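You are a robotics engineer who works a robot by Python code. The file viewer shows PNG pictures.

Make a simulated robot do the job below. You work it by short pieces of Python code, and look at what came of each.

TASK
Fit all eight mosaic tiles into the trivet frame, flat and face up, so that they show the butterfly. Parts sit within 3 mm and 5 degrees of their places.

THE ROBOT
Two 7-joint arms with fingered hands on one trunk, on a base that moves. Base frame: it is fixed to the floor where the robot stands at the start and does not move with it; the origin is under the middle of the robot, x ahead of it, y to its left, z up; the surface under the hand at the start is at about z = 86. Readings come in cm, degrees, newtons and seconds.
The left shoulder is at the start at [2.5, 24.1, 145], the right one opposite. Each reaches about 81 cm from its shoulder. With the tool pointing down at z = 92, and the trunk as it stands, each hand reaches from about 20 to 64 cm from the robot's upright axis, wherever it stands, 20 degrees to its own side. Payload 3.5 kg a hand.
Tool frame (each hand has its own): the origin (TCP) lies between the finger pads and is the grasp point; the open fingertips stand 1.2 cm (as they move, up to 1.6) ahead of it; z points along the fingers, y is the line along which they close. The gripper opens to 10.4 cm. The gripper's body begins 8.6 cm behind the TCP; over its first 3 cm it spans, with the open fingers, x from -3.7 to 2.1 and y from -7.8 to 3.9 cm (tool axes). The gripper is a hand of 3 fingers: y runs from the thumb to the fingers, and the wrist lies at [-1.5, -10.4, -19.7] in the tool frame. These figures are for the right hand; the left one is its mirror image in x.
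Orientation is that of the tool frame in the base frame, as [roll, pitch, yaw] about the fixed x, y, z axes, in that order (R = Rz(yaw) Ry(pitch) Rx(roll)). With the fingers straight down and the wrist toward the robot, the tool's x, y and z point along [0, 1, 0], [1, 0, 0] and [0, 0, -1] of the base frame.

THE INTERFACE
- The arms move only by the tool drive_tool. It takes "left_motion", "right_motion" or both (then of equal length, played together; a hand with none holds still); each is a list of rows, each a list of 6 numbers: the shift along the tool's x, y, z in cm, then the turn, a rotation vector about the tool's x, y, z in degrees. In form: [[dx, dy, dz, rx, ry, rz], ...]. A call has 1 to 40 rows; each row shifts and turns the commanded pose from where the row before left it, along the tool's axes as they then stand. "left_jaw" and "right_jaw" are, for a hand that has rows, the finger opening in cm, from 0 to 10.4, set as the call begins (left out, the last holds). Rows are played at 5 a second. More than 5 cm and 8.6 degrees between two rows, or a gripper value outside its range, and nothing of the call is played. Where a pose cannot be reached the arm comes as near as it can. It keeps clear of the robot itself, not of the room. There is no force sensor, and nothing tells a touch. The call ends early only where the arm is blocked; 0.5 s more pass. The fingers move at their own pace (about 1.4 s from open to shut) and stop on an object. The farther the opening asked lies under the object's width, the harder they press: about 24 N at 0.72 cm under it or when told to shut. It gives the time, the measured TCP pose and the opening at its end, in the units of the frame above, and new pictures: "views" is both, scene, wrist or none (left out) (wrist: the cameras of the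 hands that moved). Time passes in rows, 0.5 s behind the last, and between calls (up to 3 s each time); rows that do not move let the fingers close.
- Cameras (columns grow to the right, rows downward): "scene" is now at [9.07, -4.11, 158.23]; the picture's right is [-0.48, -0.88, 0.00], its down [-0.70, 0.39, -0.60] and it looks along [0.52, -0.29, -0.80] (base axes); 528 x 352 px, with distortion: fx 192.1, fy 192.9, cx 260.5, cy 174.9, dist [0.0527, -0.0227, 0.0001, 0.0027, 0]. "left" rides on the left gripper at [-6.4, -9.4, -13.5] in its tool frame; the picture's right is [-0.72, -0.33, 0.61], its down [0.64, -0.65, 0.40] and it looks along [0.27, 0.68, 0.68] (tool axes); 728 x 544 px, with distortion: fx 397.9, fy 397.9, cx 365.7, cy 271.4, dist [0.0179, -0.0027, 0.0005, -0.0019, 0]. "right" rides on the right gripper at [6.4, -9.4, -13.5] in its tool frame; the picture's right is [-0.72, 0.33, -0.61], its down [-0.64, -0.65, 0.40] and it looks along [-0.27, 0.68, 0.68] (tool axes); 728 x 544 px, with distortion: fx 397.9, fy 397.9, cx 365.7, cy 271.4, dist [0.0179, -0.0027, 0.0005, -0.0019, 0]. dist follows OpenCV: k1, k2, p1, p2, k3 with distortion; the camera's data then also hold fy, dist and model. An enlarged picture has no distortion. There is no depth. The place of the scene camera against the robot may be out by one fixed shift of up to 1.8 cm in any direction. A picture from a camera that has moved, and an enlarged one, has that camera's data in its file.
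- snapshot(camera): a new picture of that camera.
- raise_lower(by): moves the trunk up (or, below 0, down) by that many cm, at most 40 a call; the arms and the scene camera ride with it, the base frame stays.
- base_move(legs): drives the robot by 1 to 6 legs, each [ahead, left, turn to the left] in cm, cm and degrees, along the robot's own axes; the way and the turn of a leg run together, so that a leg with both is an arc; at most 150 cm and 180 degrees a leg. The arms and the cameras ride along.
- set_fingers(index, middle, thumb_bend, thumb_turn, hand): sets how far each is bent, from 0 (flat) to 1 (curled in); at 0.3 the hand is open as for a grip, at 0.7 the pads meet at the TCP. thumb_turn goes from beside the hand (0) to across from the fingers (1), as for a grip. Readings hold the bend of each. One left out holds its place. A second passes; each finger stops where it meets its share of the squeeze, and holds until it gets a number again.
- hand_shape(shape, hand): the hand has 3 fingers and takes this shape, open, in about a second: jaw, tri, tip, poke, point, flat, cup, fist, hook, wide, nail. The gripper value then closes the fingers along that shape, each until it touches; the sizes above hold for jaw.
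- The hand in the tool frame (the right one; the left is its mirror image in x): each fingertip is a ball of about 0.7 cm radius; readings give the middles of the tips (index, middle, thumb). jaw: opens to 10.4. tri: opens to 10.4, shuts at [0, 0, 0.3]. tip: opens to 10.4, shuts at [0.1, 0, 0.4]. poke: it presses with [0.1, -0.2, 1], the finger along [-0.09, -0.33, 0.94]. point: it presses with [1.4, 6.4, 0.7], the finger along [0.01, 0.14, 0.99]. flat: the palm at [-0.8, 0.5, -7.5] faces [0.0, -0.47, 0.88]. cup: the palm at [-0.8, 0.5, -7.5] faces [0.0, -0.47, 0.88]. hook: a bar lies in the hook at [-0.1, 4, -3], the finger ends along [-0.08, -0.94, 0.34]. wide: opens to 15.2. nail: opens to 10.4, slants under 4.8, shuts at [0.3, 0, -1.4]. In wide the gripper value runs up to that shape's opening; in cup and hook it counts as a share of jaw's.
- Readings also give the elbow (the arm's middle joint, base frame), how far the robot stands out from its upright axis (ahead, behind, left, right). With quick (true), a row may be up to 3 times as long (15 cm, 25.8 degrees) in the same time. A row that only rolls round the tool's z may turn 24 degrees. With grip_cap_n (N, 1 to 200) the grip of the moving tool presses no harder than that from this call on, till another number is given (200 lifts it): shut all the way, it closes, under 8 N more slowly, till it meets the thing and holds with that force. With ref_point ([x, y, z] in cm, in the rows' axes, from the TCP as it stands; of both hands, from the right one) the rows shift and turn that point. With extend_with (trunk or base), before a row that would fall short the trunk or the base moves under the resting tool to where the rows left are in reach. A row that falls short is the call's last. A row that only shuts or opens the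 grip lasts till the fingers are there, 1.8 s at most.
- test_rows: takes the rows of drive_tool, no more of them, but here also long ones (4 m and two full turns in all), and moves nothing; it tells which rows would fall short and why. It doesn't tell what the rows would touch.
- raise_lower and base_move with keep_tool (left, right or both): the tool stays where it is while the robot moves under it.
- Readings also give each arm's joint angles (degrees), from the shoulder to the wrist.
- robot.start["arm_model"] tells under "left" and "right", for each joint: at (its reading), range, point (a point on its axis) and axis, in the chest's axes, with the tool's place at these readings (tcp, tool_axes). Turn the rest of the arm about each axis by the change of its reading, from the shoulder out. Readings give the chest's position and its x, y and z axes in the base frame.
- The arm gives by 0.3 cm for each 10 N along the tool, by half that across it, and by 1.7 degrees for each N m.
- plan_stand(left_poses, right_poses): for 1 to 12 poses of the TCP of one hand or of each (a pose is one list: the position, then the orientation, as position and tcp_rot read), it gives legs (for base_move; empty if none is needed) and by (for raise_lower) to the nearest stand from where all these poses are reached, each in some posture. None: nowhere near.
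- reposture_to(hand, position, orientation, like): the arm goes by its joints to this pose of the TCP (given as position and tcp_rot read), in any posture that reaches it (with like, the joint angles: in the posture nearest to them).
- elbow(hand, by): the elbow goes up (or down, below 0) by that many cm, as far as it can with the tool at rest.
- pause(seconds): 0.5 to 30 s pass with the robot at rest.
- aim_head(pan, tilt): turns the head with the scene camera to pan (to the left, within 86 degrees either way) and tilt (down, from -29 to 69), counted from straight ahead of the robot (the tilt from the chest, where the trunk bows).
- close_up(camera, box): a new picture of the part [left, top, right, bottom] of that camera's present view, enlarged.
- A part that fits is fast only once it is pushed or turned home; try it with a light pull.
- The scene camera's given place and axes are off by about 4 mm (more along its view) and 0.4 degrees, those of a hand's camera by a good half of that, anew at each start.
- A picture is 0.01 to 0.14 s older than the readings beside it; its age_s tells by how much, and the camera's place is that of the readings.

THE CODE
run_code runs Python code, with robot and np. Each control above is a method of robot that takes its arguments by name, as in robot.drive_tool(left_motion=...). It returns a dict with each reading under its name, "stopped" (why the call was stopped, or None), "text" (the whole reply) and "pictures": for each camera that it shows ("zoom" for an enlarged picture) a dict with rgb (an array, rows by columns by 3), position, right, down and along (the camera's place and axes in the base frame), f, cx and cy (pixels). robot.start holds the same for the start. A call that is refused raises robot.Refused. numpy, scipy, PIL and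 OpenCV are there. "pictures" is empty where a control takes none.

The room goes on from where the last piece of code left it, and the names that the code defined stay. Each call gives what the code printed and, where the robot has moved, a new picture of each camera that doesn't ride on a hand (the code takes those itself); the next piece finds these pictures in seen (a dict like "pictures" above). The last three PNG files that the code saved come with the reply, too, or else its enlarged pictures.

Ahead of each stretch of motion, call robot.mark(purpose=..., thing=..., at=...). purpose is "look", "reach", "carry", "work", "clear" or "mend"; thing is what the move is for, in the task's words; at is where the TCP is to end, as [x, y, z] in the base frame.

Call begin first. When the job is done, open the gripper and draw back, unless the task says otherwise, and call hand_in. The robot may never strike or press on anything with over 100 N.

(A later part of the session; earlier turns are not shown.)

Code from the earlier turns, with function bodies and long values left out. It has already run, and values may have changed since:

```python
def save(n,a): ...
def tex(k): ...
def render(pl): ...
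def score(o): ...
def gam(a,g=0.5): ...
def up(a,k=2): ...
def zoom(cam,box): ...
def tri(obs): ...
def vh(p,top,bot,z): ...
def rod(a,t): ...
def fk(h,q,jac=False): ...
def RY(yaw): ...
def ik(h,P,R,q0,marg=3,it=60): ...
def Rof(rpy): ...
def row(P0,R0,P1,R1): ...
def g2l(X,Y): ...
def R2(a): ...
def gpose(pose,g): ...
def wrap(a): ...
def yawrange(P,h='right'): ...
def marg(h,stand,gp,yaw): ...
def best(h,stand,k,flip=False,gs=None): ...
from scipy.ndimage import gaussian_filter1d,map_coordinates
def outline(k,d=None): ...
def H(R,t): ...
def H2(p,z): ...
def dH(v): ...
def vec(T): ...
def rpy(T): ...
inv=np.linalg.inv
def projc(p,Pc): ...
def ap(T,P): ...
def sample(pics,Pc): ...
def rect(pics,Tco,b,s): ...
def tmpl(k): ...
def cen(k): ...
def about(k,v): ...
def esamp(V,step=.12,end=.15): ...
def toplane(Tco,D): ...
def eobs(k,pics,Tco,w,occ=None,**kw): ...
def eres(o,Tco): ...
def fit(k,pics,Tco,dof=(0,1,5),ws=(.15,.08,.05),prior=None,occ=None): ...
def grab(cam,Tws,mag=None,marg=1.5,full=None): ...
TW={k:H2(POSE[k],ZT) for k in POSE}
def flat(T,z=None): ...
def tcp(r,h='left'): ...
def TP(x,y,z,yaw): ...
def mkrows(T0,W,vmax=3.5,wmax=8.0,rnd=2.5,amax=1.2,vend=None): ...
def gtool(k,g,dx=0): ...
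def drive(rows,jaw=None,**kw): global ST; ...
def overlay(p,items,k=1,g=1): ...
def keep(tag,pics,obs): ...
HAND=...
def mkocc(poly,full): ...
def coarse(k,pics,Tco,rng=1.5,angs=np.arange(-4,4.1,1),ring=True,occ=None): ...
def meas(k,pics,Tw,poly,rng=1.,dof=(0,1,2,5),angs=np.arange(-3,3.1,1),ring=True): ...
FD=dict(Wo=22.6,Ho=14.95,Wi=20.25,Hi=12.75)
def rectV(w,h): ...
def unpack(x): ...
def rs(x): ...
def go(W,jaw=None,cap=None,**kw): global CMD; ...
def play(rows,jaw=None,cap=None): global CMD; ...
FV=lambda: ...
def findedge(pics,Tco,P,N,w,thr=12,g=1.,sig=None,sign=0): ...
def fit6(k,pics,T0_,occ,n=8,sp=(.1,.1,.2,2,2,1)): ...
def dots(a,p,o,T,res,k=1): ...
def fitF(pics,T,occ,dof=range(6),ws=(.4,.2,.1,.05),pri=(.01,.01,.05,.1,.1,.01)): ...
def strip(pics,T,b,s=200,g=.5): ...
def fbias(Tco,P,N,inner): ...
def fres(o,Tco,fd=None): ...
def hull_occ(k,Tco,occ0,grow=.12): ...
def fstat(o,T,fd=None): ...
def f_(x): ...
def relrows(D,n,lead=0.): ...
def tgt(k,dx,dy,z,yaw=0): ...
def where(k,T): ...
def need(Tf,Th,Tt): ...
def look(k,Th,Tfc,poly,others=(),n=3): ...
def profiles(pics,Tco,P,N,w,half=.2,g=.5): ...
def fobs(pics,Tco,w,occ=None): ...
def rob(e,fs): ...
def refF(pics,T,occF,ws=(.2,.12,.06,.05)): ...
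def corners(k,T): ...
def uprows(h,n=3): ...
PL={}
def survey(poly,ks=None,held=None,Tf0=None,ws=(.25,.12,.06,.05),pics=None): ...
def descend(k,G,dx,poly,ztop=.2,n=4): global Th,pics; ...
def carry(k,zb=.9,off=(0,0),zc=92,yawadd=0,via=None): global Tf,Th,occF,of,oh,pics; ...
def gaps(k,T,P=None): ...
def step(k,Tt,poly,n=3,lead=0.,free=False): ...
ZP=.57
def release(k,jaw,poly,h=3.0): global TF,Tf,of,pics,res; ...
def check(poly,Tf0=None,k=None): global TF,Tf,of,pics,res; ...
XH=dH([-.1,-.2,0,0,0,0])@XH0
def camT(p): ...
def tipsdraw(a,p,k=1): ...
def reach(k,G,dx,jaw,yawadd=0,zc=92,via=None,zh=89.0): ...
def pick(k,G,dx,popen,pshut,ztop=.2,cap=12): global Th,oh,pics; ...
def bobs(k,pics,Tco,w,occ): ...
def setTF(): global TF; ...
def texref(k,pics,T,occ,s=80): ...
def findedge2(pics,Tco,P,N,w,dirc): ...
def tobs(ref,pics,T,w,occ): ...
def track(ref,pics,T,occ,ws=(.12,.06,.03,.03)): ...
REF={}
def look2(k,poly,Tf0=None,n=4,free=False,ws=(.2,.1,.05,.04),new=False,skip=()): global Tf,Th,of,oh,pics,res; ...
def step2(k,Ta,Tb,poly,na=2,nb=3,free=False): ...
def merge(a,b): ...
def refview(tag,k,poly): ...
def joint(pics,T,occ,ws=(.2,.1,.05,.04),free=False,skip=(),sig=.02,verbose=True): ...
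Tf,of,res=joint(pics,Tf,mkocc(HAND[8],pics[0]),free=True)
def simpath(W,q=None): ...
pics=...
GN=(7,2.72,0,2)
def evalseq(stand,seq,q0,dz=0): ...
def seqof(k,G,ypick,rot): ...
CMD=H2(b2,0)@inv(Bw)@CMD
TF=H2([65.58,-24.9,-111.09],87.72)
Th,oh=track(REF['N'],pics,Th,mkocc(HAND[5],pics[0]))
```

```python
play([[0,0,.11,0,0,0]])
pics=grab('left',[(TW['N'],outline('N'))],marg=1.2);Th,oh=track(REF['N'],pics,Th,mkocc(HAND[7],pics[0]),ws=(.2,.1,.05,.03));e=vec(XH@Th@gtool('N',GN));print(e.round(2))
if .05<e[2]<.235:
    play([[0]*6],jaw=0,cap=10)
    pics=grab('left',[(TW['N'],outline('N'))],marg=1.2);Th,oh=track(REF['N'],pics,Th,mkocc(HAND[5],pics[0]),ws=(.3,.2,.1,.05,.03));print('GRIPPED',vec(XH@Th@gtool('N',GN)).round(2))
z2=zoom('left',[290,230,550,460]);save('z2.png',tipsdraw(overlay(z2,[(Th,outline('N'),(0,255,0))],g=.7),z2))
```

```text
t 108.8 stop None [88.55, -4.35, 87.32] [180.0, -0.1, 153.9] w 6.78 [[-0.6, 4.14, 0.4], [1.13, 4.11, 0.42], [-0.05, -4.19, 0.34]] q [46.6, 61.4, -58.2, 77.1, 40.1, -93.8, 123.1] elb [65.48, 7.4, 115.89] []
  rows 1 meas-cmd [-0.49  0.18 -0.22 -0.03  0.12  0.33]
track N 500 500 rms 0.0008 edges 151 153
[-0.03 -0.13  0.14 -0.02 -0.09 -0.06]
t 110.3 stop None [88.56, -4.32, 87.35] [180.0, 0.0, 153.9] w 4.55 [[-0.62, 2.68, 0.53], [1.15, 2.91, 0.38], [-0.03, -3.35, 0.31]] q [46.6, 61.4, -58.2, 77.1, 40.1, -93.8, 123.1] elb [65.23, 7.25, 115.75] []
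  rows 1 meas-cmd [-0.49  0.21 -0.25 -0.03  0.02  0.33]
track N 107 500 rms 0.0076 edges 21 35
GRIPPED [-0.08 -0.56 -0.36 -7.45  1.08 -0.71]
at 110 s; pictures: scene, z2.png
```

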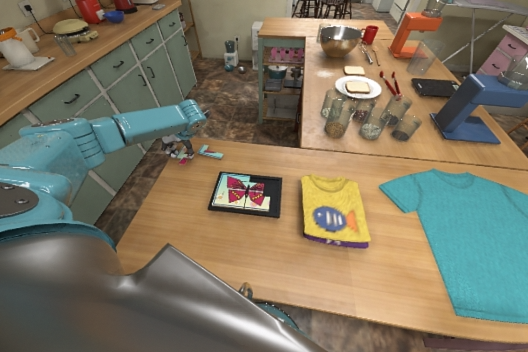

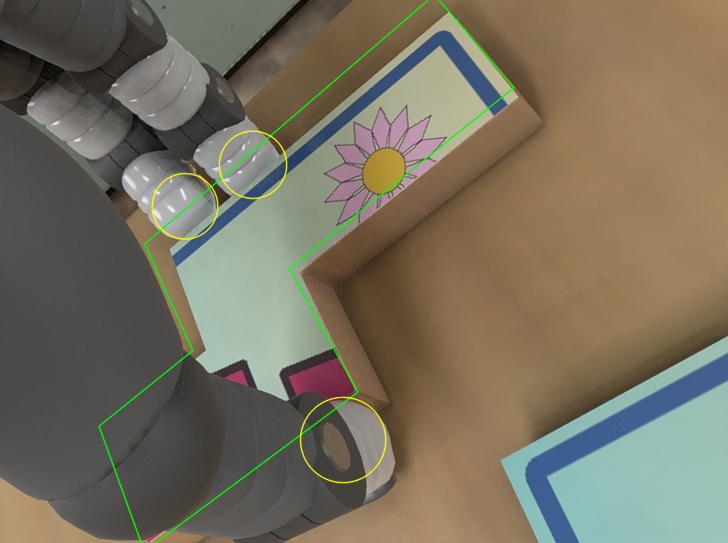

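```python
def relocate(k,pics,T,poly):
    occ=mkocc(poly,pics[0]);sc,T=coarse(k,pics,T,rng=.7,angs=np.arange(-3,3.1,1),occ=occ)
    T,o=fit6(k,pics,T,occ,n=4,sp=(.05,.05,.1,1.5,1.5,.5))
    return track(REF[k],pics,T,occ,ws=(.06,.04,.03)) if k in REF else (T,o)
T=inv(XH)@dH([-.03,-.3,.14,0,0,0])@inv(gtool('N',GN));Th,oh=relocate('N',pics,T,HAND[5]);e=vec(XH@Th@gtool('N',GN));print(e.round(2))
assert abs(e[2]-.14)<.1 and abs(e[3:]).max()<2
ROT=wrap(rpy(TF@gtool('N',GN))[5]-rpy(CMD)[5]);print(ROT)
carry('N',zb=.65,off=(.4,.12),yawadd=0 if ROT<0 else -360,zc=92.3)
full=robot.snapshot(camera='left')['pictures']['left'];pics=grab('left',[(camT(full)@Th,outline('N'))],marg=1,full=full,mag=3);Th0=Th;Th,oh=relocate('N',pics,Th,HAND[5]);print('change',where('N',inv(Th0)@Th).round(2))
look2('N',HAND[5],free=True,ws=(.35,.2,.1,.05,.04))
```

```text
[118, 118, 118, 118] N in 127/232 rms 0.0051 mean -0.0002 edges [19 40 18 34 16]
track N 423 500 rms 0.0009 edges 124 127
[-0.02 -0.39  0.16 -0.01 -0.06  0.2 ]
-175.39804998335907
to [ 6.2000e+01 -3.2520e+01  9.0150e+01 -1.7999e+02 -6.0000e-02 -2.0960e+01] -20.96244342338514
t 116.1 stop None [62.26, -32.49, 90.4] [-180.0, -0.1, -21.0] w 4.39 [[-0.63, 2.84, 0.42], [1.13, 2.82, 0.37], [0.0, -3.21, 0.25]] q [57.9, 57.1, -76.3, 107.5, 80.6, -44.5, -24.4] elb [67.04, 3.86, 116.33] []
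  rows 27 meas-cmd [ 0.23 -0.12 -0.25 -0.    0.1   0.04]
[125, 125, 125, 125] N in 126/232 rms 0.0019 mean -0.0002 edges [19 38 18 33 16  1  0  1]
track N 418 500 rms 0.0015 edges 126 126
change [ 0.14 -0.03  0.02 -0.84 -0.12  0.81]
track N 418 500 rms 0.0015 edges 126 126
F [ 6.56450e+01 -2.49090e+01  8.77610e+01 -2.40000e-02 -1.30000e-02
 -1.11046e+02] [(1, 6, -0.0, 0.0), (2, 27, -0.001, 0.001), (4, 10, -0.001, 0.0), (6, 24, 0.021, 0.001)]
   Z edges 70/84 tex 166/166 [-0.008 -0.086  0.305]
   U edges 219/223 tex 482/485 [ 0.191 -0.042  0.148]
   V edges 102/109 tex 394/394 [ 0.209 -0.108  0.471]
TILE [ 0.578  0.063  2.506 -0.731 -0.095  0.517] in hand change [-0.001 -0.     0.001 -0.022  0.003 -0.004] hand error [0.115 0.027 0.014 0.012 0.024 0.122]
  gaps {'L:V': 0.411, 'D:U': 0.123, 'R:rim': -0.547, 'L:U': 0.458, 'D:rim': 0.127} underside z 1.24..1.38
  tips in frame [[11.16, -1.07, 2.22], [11.15, 0.69, 2.28], [5.11, -0.43, 2.4]]
at 116 s; pictures: scene, l.png
```

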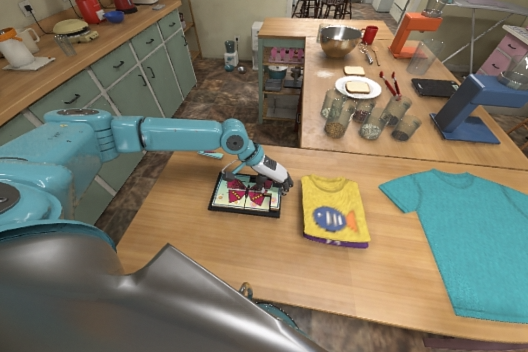

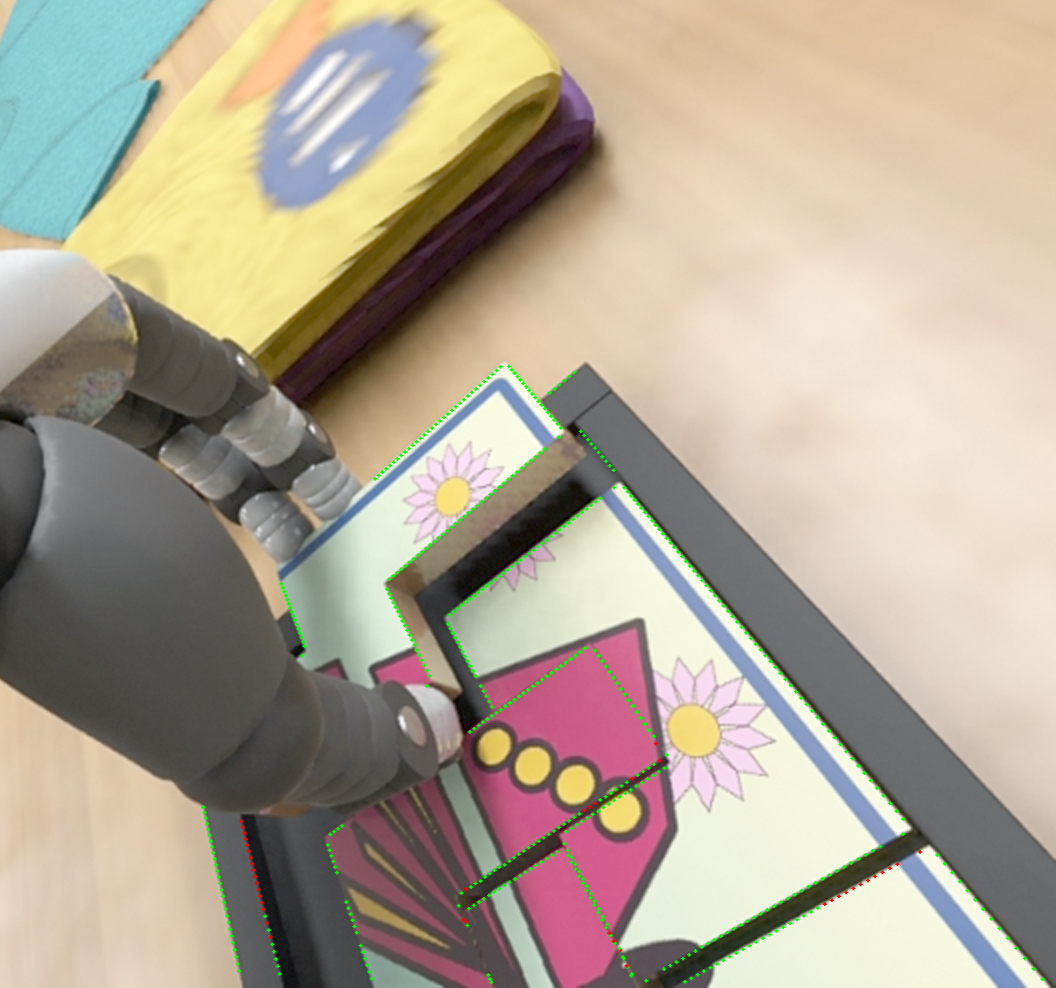

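```python
import inspect
def fobs(pics,Tco,w,occ=None):
    out=[]
    for inner,V in((False,rectV(FD['Wo'],FD['Ho'])),(True,rectV(FD['Wi'],FD['Hi']))):
        P,N,I=esamp(V,step=.15,end=.35);b,s=fbias(Tco,P,N,np.full(len(P),inner));P=P+b[:,None]*N
        for i in range(4):
            m=I==i;sm=s[m].mean();r_=np.arange(m.sum())
            if (inner and sm<-.03) or (not inner and sm>.08):
                w2=max(w,.08);ss,C,ok=profiles(pics,Tco,P[m],N[m],w2)
                if inner:
                    G=gaussian_filter1d(C,2.6,axis=1,order=2)*2.6**2*(abs(ss)<=w2);j=G.argmax(1);ok&=G[r_,j]>.9;off=ss[j]+.004
                else:
                    G=gaussian_filter1d(C,2.4,axis=1,order=1)*2.4*2.5;pk=(G>=np.roll(G,1,1))&(G>=np.roll(G,-1,1))&(G>7)&(abs(ss)<=w2);j=pk.argmax(1);ok&=pk.any(1);off=ss[j]
            elif inner and sm>.12: off,ok,_=findedge(pics,Tco,P[m],N[m],w,thr=3,g=.5,sign=1)
            elif not inner and sm<.005: off,ok,_=findedge(pics,Tco,P[m],N[m],w,thr=15,sign=1)
            else: continue
            if occ is not None:
                Tn=np.c_[-N[m][:,1],N[m][:,0]]
                for d in(-.12,.12): ok&=~occ(ap(Tco,P[m]+d*Tn))
            D=ap(Tco,P[m]+off[:,None]*N[m]);out.append(((D/D[:,2:])[ok],N[m][ok],I[m][ok]+4*inner,b[m][ok]))
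    return dict(k='F',D=np.vstack([x[0] for x in out]),N=np.vstack([x[1] for x in out]),I=np.concatenate([x[2] for x in out]),b=np.concatenate([x[3] for x in out]))
Tf,of,res=joint(pics,Tf,hull_occ('N',Th,mkocc(HAND[5],pics[0]),.08),ws=(.06,.04));print(where('N',inv(Tf)@Th).round(3))
step('N',tgt('N',.36,.1,1.5,.2),HAND[5],n=4,lead=.5)
```

```text
F [ 6.56250e+01 -2.48900e+01  8.77960e+01  0.00000e+00  8.00000e-03
 -1.11114e+02] [(0, 76, 0.003, 0.003), (1, 6, -0.003, 0.0), (2, 28, 0.001, 0.002), (4, 10, -0.036, 0.0), (6, 24, 0.024, 0.003)]
   Z edges 48/78 tex 165/166 [ 0.01  -0.089  0.605]
   U edges 219/224 tex 481/483 [ 0.198 -0.017  0.198]
   V edges 94/108 tex 395/395 [ 0.21  -0.095  0.498]
[ 0.589  0.1    2.475 -0.756 -0.115  0.586]
move [-0.005 -0.225  0.969  0.119  0.755  0.385]
t 117.1 stop None [62.51, -32.39, 89.4] [180.0, -0.7, -21.4] w 4.4 [[-0.63, 2.84, 0.42], [1.13, 2.82, 0.37], [0.0, -3.21, 0.25]] q [58.5, 57.1, -78.6, 106.8, 80.3, -42.6, -25.3] elb [66.37, 4.0, 116.79] []
  rows 4 meas-cmd [ 0.43 -0.09 -0.22 -0.12 -0.05  0.05]
track N 419 500 rms 0.0016 edges 126 126
F [ 6.56580e+01 -2.49600e+01  8.77020e+01 -2.80000e-02 -3.70000e-02
 -1.11115e+02] [(0, 78, 0.003, 0.002), (1, 6, -0.001, 0.0), (2, 29, 0.001, 0.004), (4, 10, -0.036, 0.0), (6, 25, 0.024, 0.012)]
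   Z edges 49/84 tex 192/193 [ 0.009 -0.09   0.607]
   U edges 166/169 tex 481/483 [ 0.195 -0.016  0.204]
   V edges 95/103 tex 344/344 [ 0.213 -0.094  0.488]
TILE [ 0.355  0.101  1.562 -0.078 -0.085  0.25 ] in hand change [-0.011 -0.003  0.003  0.125  0.002  0.068] hand error [ 0.005  0.006 -0.057 -0.09  -0.202  0.018]
  gaps {'L:V': 0.186, 'D:U': 0.159, 'R:rim': -0.3, 'L:U': 0.233, 'D:rim': 0.178} underside z 0.35..0.37
  tips in frame [[10.95, -1.04, 1.27], [10.94, 0.72, 1.35], [4.91, -0.37, 1.46]]
at 117 s; pictures: scene, l.png
```

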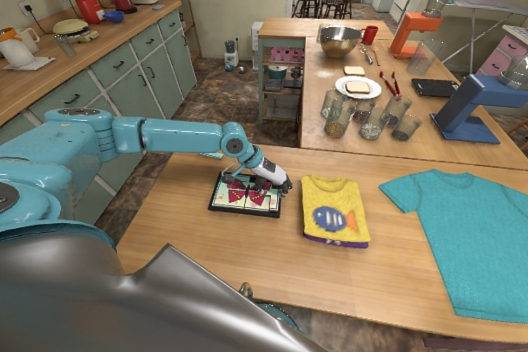

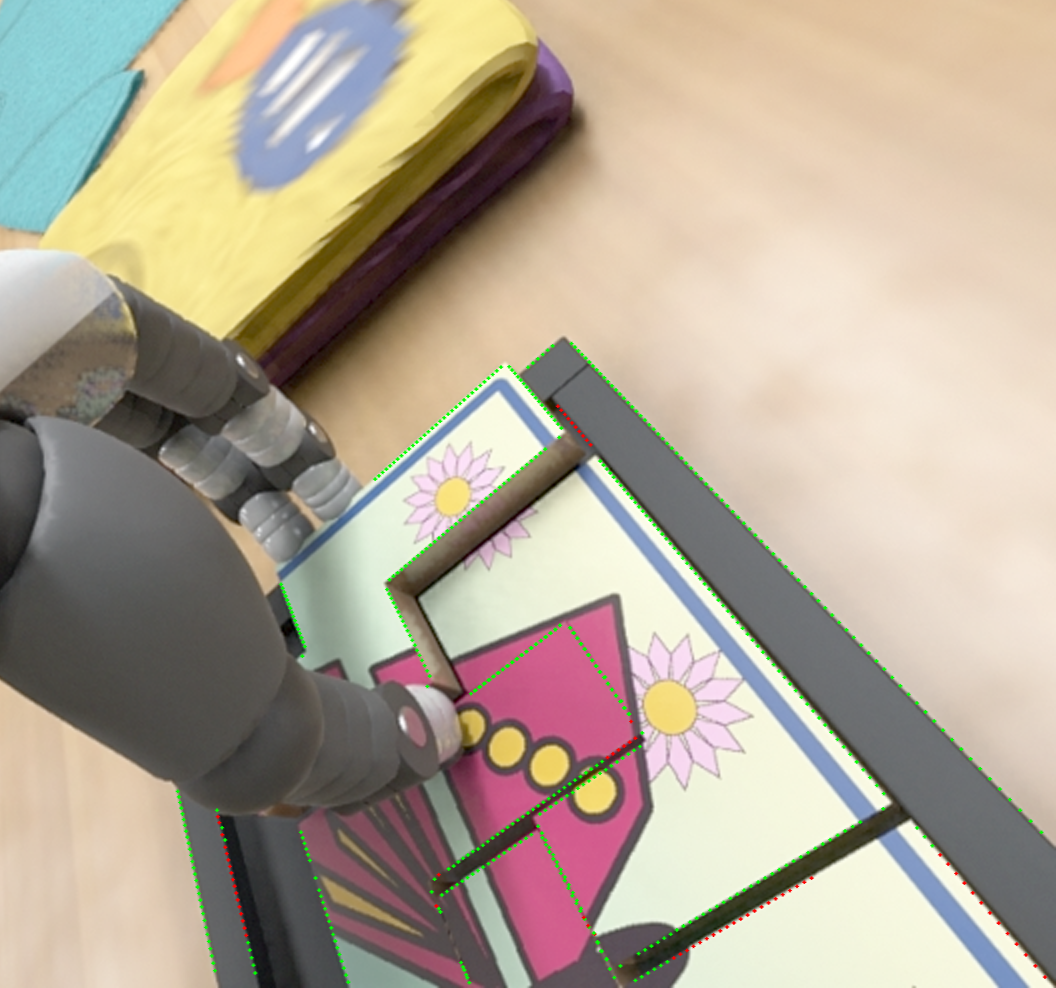

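```python
for kk in res: PL[kk]=res[kk][0]
D=need(Tf,Th,tgt('N',-.06,.01,1.53,.2));print(vec(D).round(3))
robot.mark(purpose='carry',thing='mosaic tile (N shape)',at=[float(x) for x in(CMD@D)[:3,3]])
play(relrows(D,5));Tfp=inv(XH)@inv(D)@XH@Tf
full=robot.snapshot(camera='left')['pictures']['left'];pics=grab('left',[(camT(full)@Th,outline('N')),(camT(full)@Tfp,FV())],marg=.8,full=full,mag=2.6);Th0=Th;Th,oh=relocate('N',pics,Th,HAND[5]);print('change',where('N',inv(Th0)@Th).round(2))
def reloc_placed(ks,Tfp,occ):
    T,o=refF(pics,Tfp,hull_occ('N',Th,occ,.1) if False else occ,ws=(.2,.1)) if False else (Tfp,None)
    for k in ks:
        sc,Tk=coarse(k,pics,Tfp@PL[k],rng=.4,angs=np.arange(-1,1.1,1),ring=False,occ=occ);print(k,round(sc,2),where(k,inv(Tfp)@Tk).round(2));PL[k]=inv(Tfp)@Tk
occ=hull_occ('N',Th,mkocc(HAND[5],full),.08);reloc_placed('UV',Tfp,occ)
look2('N',HAND[5],Tf0=Tfp,free=True)
```

```text
[-0.094 -0.414  0.031  0.085  0.077  0.05 ]
t 118.2 stop None [62.38, -31.96, 89.41] [-179.9, -0.7, -21.5] w 4.36 [[-0.52, 2.81, 0.4], [1.13, 2.82, 0.37], [0.01, -3.1, 0.3]] q [58.3, 57.7, -78.5, 107.2, 80.4, -42.5, -25.5] elb [66.88, 3.92, 116.35] []
  rows 5 meas-cmd [ 0.25 -0.03 -0.26 -0.11 -0.13  0.1 ]
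[125, 125, 125, 125] N in 126/232 rms 0.0016 mean -0.0001 edges [19 38 18 34 16  0  0  1]
track N 416 500 rms 0.0010 edges 126 126
change [ 0.03  0.01  0.    0.17  0.16 -0.08]
U 0.86 [ 0.07  0.03  0.57 -0.    0.    0.2 ]
V 0.71 [ 0.05 -0.09  0.57 -0.    0.   -0.51]
track N 416 500 rms 0.0015 edges 126 126
F [ 6.57030e+01 -2.49340e+01  8.77400e+01  4.10000e-02 -6.00000e-02
 -1.11067e+02] [(0, 80, 0.0, 0.0), (1, 5, -0.0, 0.0), (2, 30, 0.001, 0.001), (4, 1, -0.036, 0.0), (6, 24, 0.027, 0.018)]
   Z edges 101/101 tex 220/220 [-0.004 -0.054  0.197]
   U edges 145/148 tex 481/483 [ 0.178 -0.025  0.299]
   V edges 82/97 tex 332/332 [ 0.156 -0.099  0.079]
TILE [0.097 0.016 1.561 0.02  0.231 0.058] in hand change [-0.     0.    -0.002 -0.02  -0.015 -0.013] hand error [-0.003  0.125 -0.029  0.082 -0.135  0.051]
  gaps {'L:V': -0.006, 'D:U': 0.081, 'R:rim': -0.017, 'L:U': -0.032, 'D:rim': 0.096} underside z 0.35..0.37
  tips in frame [[10.63, -1.03, 1.28], [10.65, 0.62, 1.33], [4.73, -0.45, 1.41]]
at 118 s; pictures: scene, l.png
```

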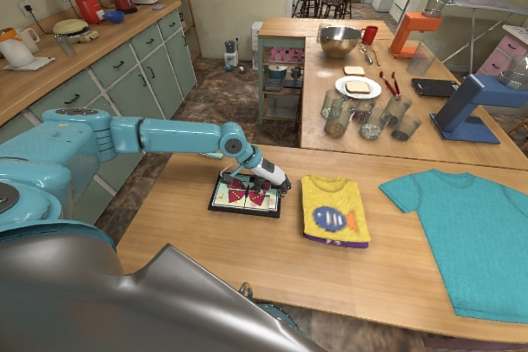

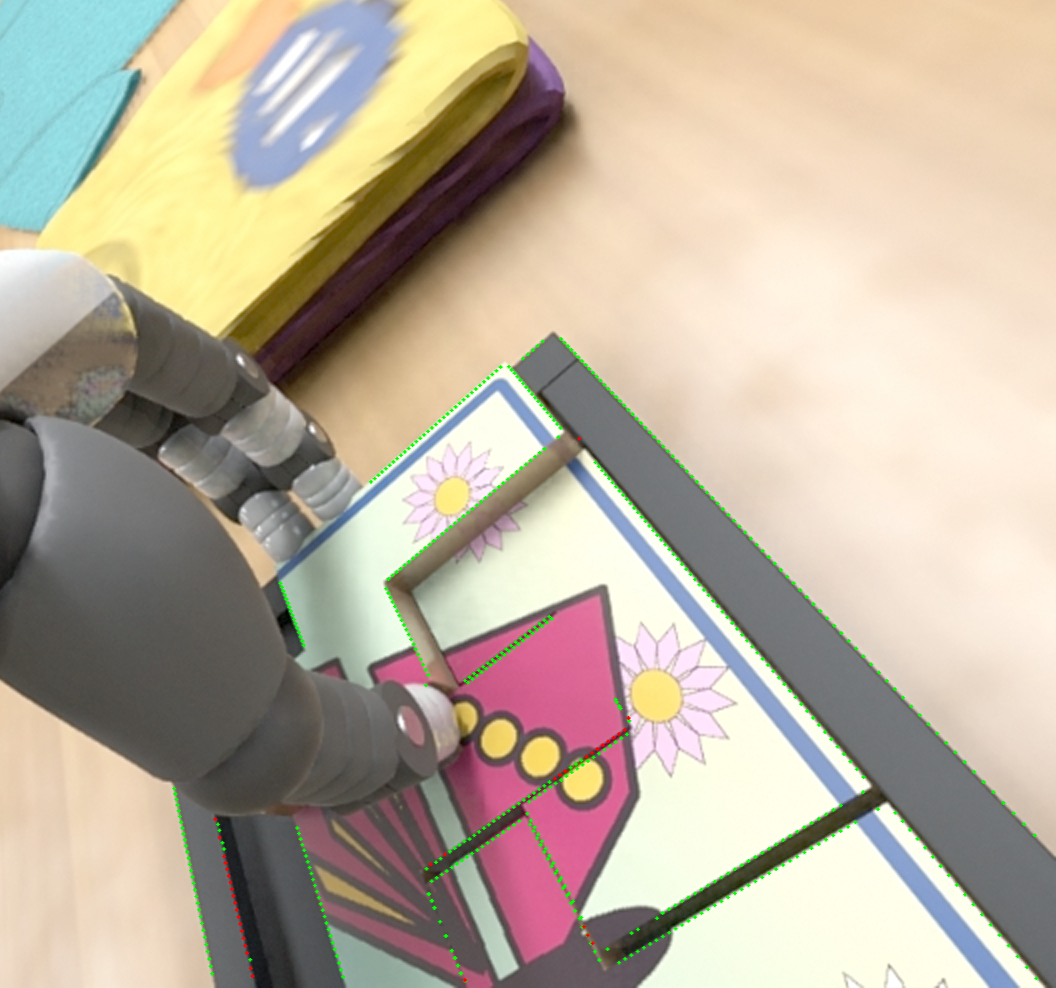

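```python
def pushN(Tt,n=3):
    global pics,Th,oh
    for kk in res: PL[kk]=res[kk][0]
    D=need(Tf,Th,Tt);print(vec(D).round(3))
    robot.mark(purpose='carry',thing='mosaic tile (N shape)',at=[float(x) for x in(CMD@D)[:3,3]])
    play(relrows(D,n));Tfp=inv(XH)@inv(D)@XH@Tf
    full=robot.snapshot(camera='left')['pictures']['left'];pics=grab('left',[(camT(full)@Th,outline('N')),(camT(full)@Tfp,FV())],marg=.8,full=full,mag=2.6);Th0=Th;Th,oh=relocate('N',pics,Th,HAND[5]);print('change',where('N',inv(Th0)@Th).round(2))
    occ=hull_occ('N',Th,mkocc(HAND[5],full),.08);reloc_placed('UV',Tfp,occ)
    look2('N',HAND[5],Tf0=Tfp,free=True)
pushN(tgt('N',-.1,0,1.55,.15)@about('N',[0,0,0,0,.2,0]))
```

```text
[-0.018 -0.197  0.012 -0.03  -0.02  -0.092]
t 119.2 stop None [62.57, -31.71, 89.41] [-179.5, -0.7, -21.8] w 4.32 [[-0.62, 2.81, 0.36], [1.13, 2.82, 0.37], [0.01, -3.1, 0.3]] q [58.2, 58.0, -78.4, 107.2, 80.7, -42.6, -25.9] elb [66.71, 4.32, 116.39] []
  rows 3 meas-cmd [ 0.35 -0.13 -0.27  0.32 -0.11  0.49]
[126, 126, 126, 126] N in 127/232 rms 0.0018 mean -0.0002 edges [19 38 18 34 16  1  0  1]
track N 414 500 rms 0.0009 edges 127 127
change [ 0.03 -0.01 -0.    0.08  0.1   0.25]
U 0.89 [ 0.05 -0.07  0.57 -0.    0.    0.3 ]
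V 0.74 [-0.01 -0.14  0.57 -0.    0.    0.08]
track N 414 500 rms 0.0015 edges 127 127
F [ 6.56130e+01 -2.49150e+01  8.77830e+01  3.80000e-02 -5.70000e-02
 -1.11099e+02] [(0, 82, 0.001, 0.001), (1, 6, 0.0, 0.0), (2, 30, 0.001, 0.001), (4, 11, -0.036, 0.0), (6, 25, 0.027, 0.017)]
   Z edges 100/104 tex 235/235 [ 0.005 -0.06   0.334]
   U edges 166/166 tex 481/483 [-0.052 -0.029  0.521]
   V edges 91/107 tex 328/328 [-0.09  -0.094  0.24 ]
TILE [-0.14   0.04   1.544  0.046  0.477  0.277] in hand change [-0.     0.    -0.002 -0.029 -0.013 -0.018] hand error [ 0.053 -0.069  0.002  0.188 -0.012  0.108]
  gaps {'L:V': -0.01, 'D:U': 0.094, 'R:rim': 0.204, 'L:U': -0.033, 'D:rim': 0.119} underside z 0.32..0.37
  tips in frame [[10.36, -1.1, 1.3], [10.39, 0.65, 1.31], [4.46, -0.41, 1.41]]
at 119 s; pictures: scene, l.png
```

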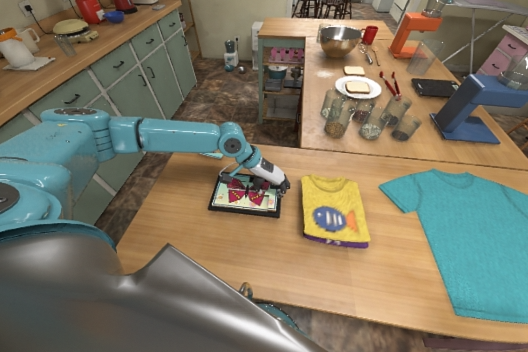

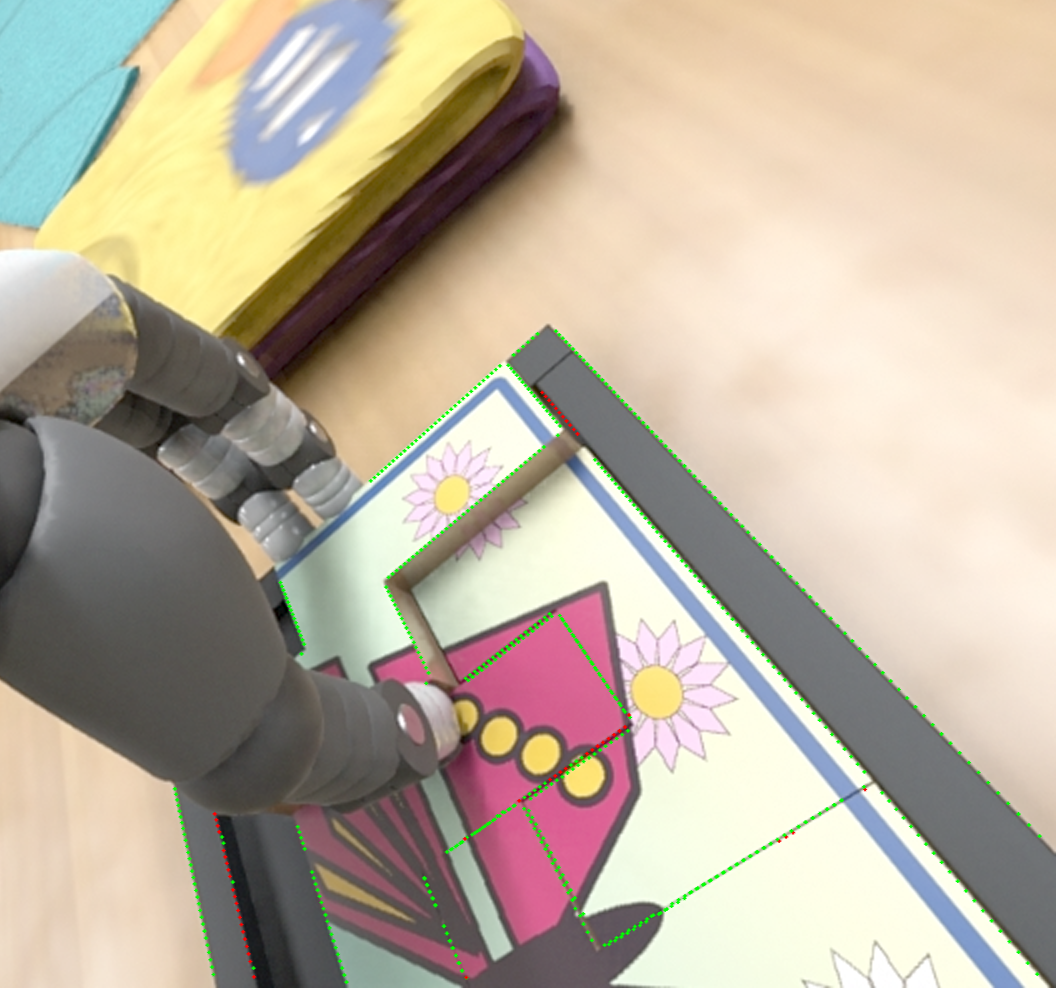

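```python
for kk in res: PL[kk]=res[kk][0]
step('N',tgt('N',-.08,-.045,1.55,.3)@about('N',[0,0,0,0,.45,0]),HAND[5],n=2,free=True)
```

```text
move [-0.084  0.06  -0.007 -0.028 -0.045 -0.023]
t 119.6 stop None [62.52, -31.72, 89.4] [-179.6, -0.7, -21.4] w 4.37 [[-0.62, 2.81, 0.36], [1.13, 2.82, 0.37], [0.01, -3.1, 0.3]] q [58.2, 57.9, -78.5, 107.3, 80.3, -42.6, -25.5] elb [66.71, 4.32, 116.39] []
  rows 2 meas-cmd [ 0.39 -0.16 -0.25  0.25 -0.07  0.12]
track N 415 500 rms 0.0016 edges 126 126
F [ 6.56140e+01 -2.49350e+01  8.76070e+01  3.00000e-03 -4.40000e-02
 -1.11067e+02] [(0, 82, 0.001, 0.001), (1, 5, 0.0, 0.0), (2, 30, 0.001, 0.001), (4, 12, -0.036, 0.0), (6, 25, 0.027, 0.021)]
   Z edges 103/104 tex 234/234 [-0.007 -0.053  0.295]
   U edges 165/165 tex 481/483 [-0.068 -0.028  0.435]
   V edges 94/110 tex 331/331 [-0.096 -0.096  0.184]
TILE [-0.146  0.017  1.535  0.544  0.613  0.128] in hand change [-0.016  0.015 -0.004  0.434  0.057 -0.183] hand error [ 0.047 -0.049  0.01   0.107  0.11  -0.009]
  gaps {'L:V': -0.009, 'D:U': 0.087, 'R:rim': 0.228, 'L:U': -0.036, 'D:rim': 0.108} underside z 0.26..0.41
  tips in frame [[10.37, -1.13, 1.29], [10.4, 0.62, 1.31], [4.47, -0.45, 1.41]]
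at 120 s; pictures: scene, l.png
```

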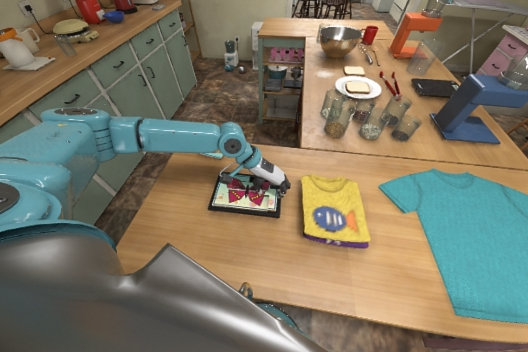

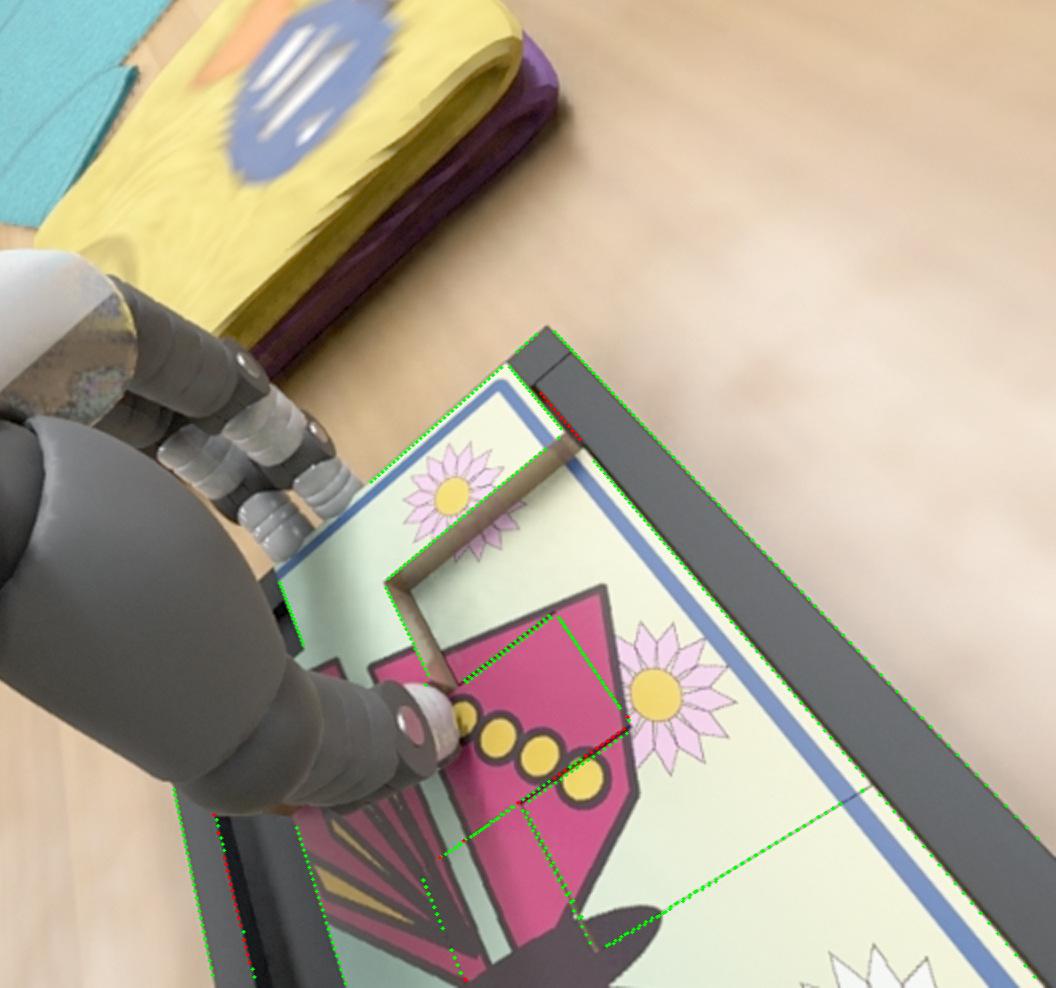

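```python
release('N',5.7,HAND[6])
```

```text
t 121.7 stop None [62.54, -31.68, 92.23] [-179.8, -0.7, -21.5] w 5.94 [[-0.65, 3.61, 0.39], [1.13, 3.52, 0.39], [0.06, -3.65, 0.39]] q [60.4, 59.8, -76.7, 110.7, 81.7, -45.6, -23.6] elb [66.62, 4.71, 117.77] []
  rows 4 meas-cmd [ 0.39 -0.21 -0.08  0.05 -0.07  0.22]
F [ 6.55930e+01 -2.47910e+01  8.77870e+01 -1.30000e-02 -5.90000e-02
 -1.11047e+02] [(0, 83, 0.0, 0.0), (1, 73, 0.0, 0.001), (2, 22, 0.001, 0.0), (5, 14, -0.002, 0.003), (6, 20, 0.017, 0.005)]
   Z edges 96/100 tex 246/246 [-0.003 -0.057  0.277]
   U edges 213/214 tex 481/483 [-0.07  -0.031  0.324]
   V edges 97/115 tex 376/376 [-0.092 -0.096  0.207]
   N edges 20/24 tex 37/71 [-0.287 -0.022  0.44 ]
[118, 118] N in 130/232 rms 0.0069 mean 0.0005 edges [12 38 18 60  8  0  0  3]
6-dof [ 0.009  0.097  0.317  1.8   -5.324  1.018]
at 122 s; pictures: scene, l.png
```

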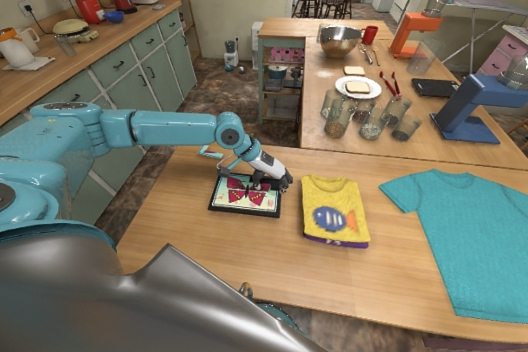

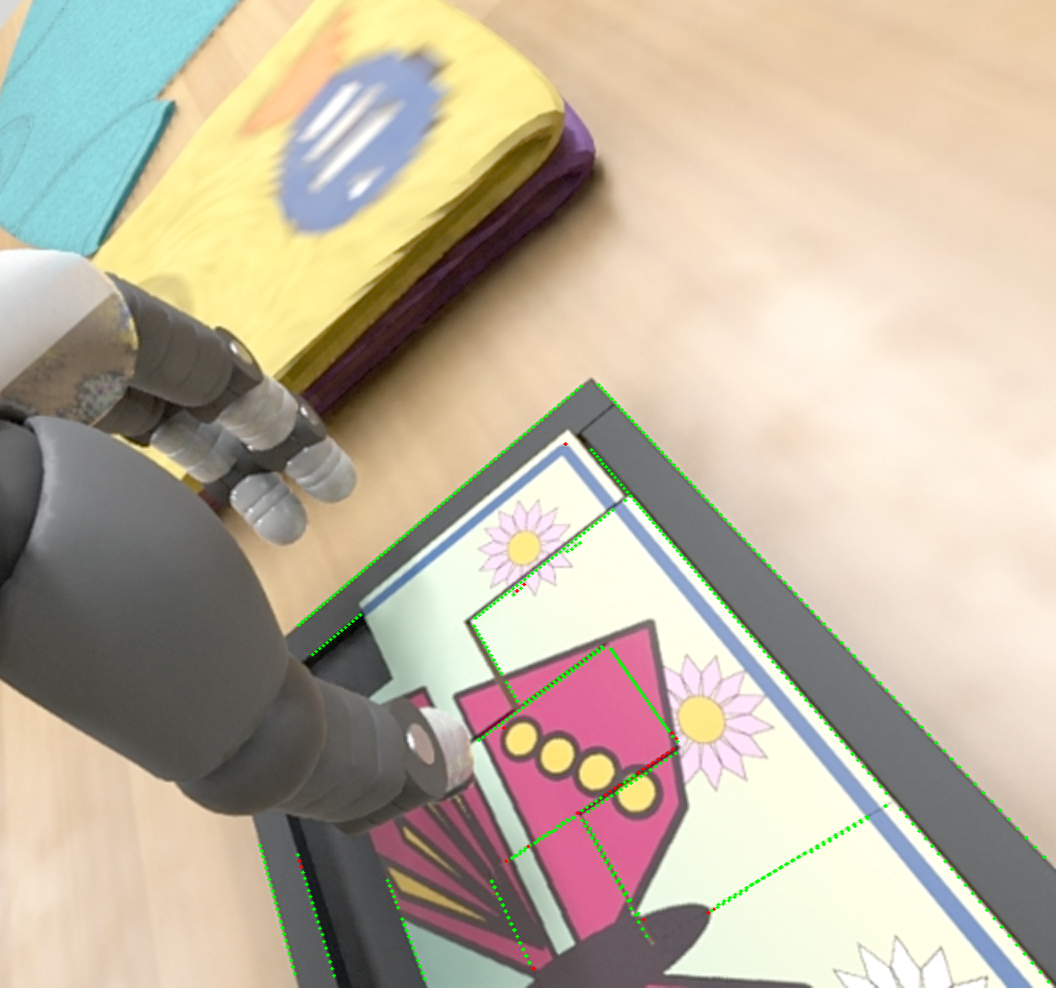

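```python
occ=mkocc(HAND[6],pics[0]);sc,T=coarse('N',pics,Tf@tgt('N',0,.05,ZP),rng=.4,angs=np.arange(-1,1.1,.5),ring=False,occ=occ);print(sc,where('N',inv(Tf)@T).round(3))
T,o=track(REF['N'],pics,T,occ,ws=(.06,.04,.03));print(where('N',inv(Tf)@T).round(3))
for kk in res: PL[kk]=res[kk][0]
PL['N']=flat(inv(Tf)@T,ZP);Tf,of,res=joint(pics,Tf,occ,free=True,ws=(.06,.04))
z=zoom('left',[330,215,560,440]);save('z.png',gam(z['rgb'],.8));z3=zoom('scene',[200,160,295,225]);save('z3.png',up(gam(z3['rgb'],.8),2))
```

```text
0.7496522746875262 [-0.083  0.133  0.57   0.     0.    -0.   ]
track N 479 500 rms 0.0012 edges 163 163
[-0.03   0.105  0.563 -0.07   0.098 -0.121]
F [ 6.55910e+01 -2.47950e+01  8.77880e+01 -5.00000e-03 -2.30000e-02
 -1.11042e+02] [(0, 83, 0.001, 0.001), (1, 73, 0.0, 0.001), (2, 22, 0.001, 0.001), (4, 12, -0.036, 0.0), (5, 13, -0.003, 0.003), (6, 19, 0.017, 0.002)]
   Z edges 96/100 tex 246/246 [-0.008 -0.057  0.274]
   U edges 213/214 tex 481/484 [-0.075 -0.031  0.327]
   V edges 97/116 tex 376/376 [-0.096 -0.096  0.206]
   N edges 163/163 tex 479/479 [-0.037  0.104 -0.081]
at 122 s; pictures: z.png, z3.png
```

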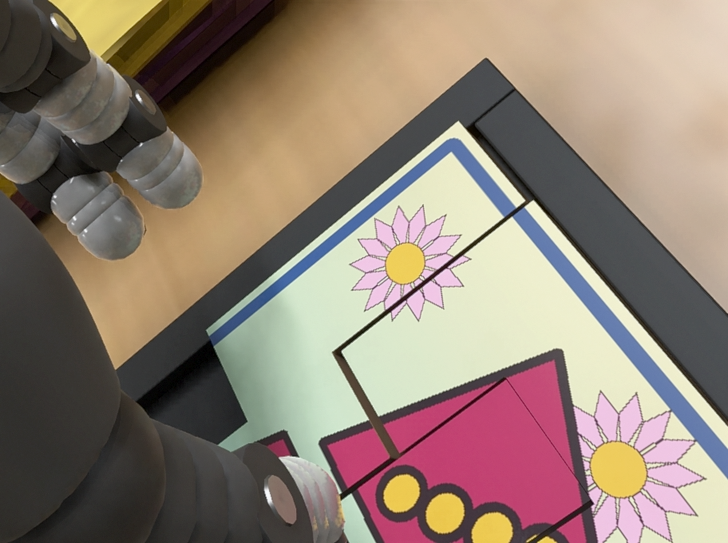

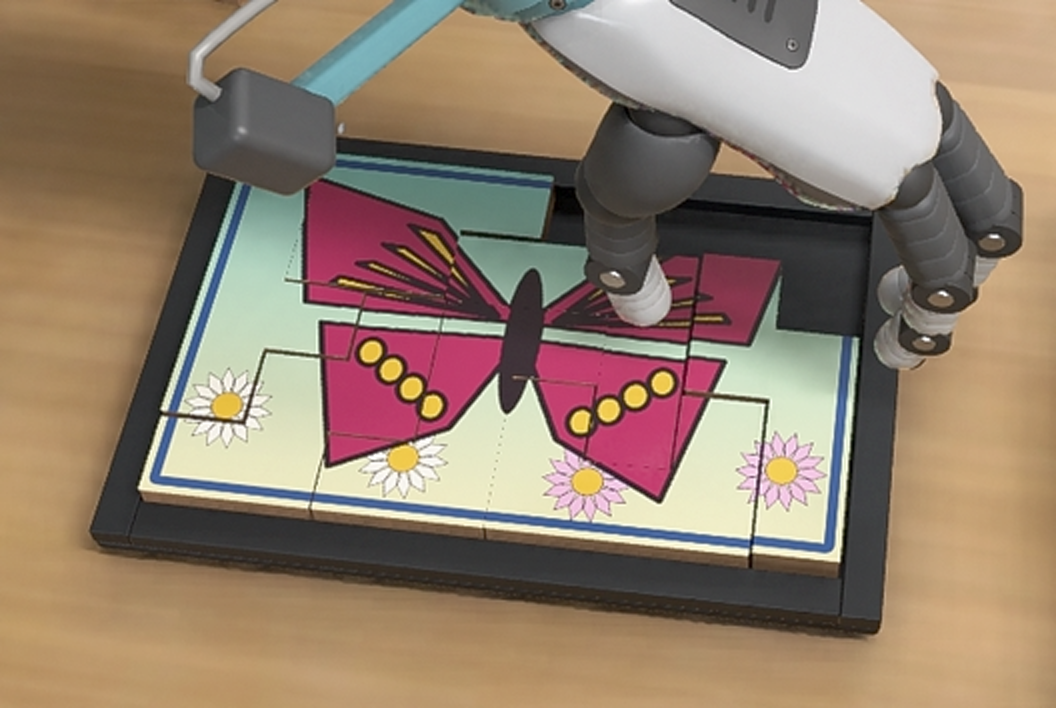

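```python
for kk in res: PL[kk]=res[kk][0]
setTF();GL=(6.15,.5,-90,1);TW['L'][:2,3]+=[.35,-.05]
reach('L',GL,0,4.4,zc=92)
```

```text
[ 87.08 -14.32  87.2  180.     0.    59.1 ] [  68.33  -31.61   87.75  180.      0.   -111.04]
t 125.0 stop None [87.53, -14.48, 89.13] [-180.0, -0.3, 58.8] w 4.25 [[-0.61, 2.88, 0.39], [1.15, 2.83, 0.39], [-0.06, -3.0, 0.44]] q [50.3, 76.0, -71.2, 91.9, 48.7, -36.7, 48.6] elb [64.3, 12.5, 120.88] []
  rows 14 meas-cmd [ 0.09  0.47 -0.13 -0.    0.3   0.3 ]
at 125 s; pictures: scene, l.png
```

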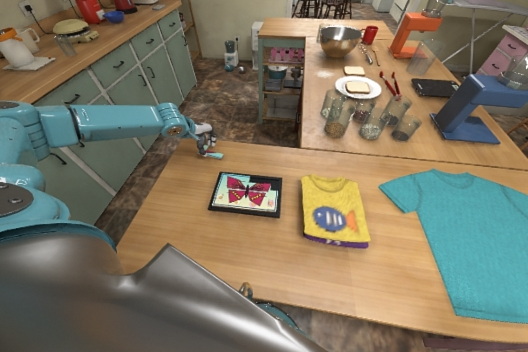

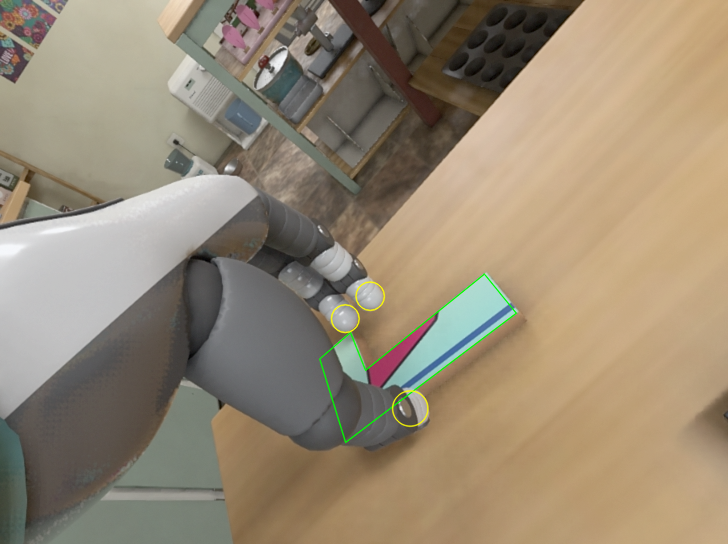

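```python
D=descend('L',GL,0,HAND[5],.12)@dH([0,.15,0,0,0,0]);assert np.abs(vec(D)[:2]).max()<.8
REF['L']=refview('Lhover','L',HAND[5])
play(relrows(D,4,.4))
pics=grab('left',[(TW['L'],outline('L'))],marg=1.2);T,o=meas('L',pics,TW['L'],HAND[5],rng=.5);Th=inv(camT(pics[0]))@T
e=vec(XH@Th@gtool('L',GL));print('grip point in tool',e.round(2))
if abs(e[0])<.2 and abs(e[1])<.5 and .08<e[2]<.235:
    play([[0]*6],jaw=0,cap=10)
    pics=grab('left',[(TW['L'],outline('L'))],marg=1.2);Th,oh=relocate('L',pics,Th,HAND[3]);print('GRIPPED',vec(XH@Th@gtool('L',GL)).round(2))
z2=zoom('left',[290,230,550,460]);save('z2.png',tipsdraw(overlay(z2,[(Th,outline('L'),(0,255,0))],g=.7),z2))
```

```text
0.9 L in 148/236 rms 0.0040 mean -0.0012 [ 87.623 -14.342  87.233] [ 0.    0.   58.99]
moved [-0.12  0.02  0.03  0.    0.   -0.11]
move [-0.24 -0.48  1.84 -0.13 -0.17 -0.14]
Lhover L in 148/236 rms 0.0040 mean -0.0009 500
t 126.2 stop None [87.12, -14.52, 87.33] [180.0, 0.2, 58.9] w 4.25 [[-0.61, 2.88, 0.39], [1.15, 2.83, 0.39], [-0.06, -3.0, 0.44]] q [48.1, 74.6, -71.5, 90.5, 46.0, -34.4, 51.1] elb [64.72, 12.42, 119.94] []
  rows 4 meas-cmd [ 0.08  0.47 -0.17  0.13 -0.03  0.33]
0.93 L in 125/236 rms 0.0030 mean 0.0000 [ 87.688 -14.383  87.182] [ 0.    0.   58.91]
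grip point in tool [ 0.07 -0.16  0.13  0.09  0.26  0.01]
t 127.9 stop None [87.13, -14.54, 87.34] [180.0, 0.2, 58.9] w 2.01 [[-0.6, 1.61, 0.42], [1.08, 1.7, 0.36], [0.0, -1.77, 0.3]] q [48.1, 74.6, -71.5, 90.5, 46.0, -34.5, 51.1] elb [64.72, 12.42, 119.94] []
  rows 1 meas-cmd [ 0.07  0.49 -0.18  0.13 -0.03  0.33]
[84, 83, 82, 81] L in 87/236 rms 0.0032 mean -0.0002 edges [31  0  0  0 41 15]
track L 310 500 rms 0.0021 edges 85 85
GRIPPED [ 0.08 -0.12  0.07  0.14 -0.19 -0.3 ]
at 128 s; pictures: scene, z2.png
```

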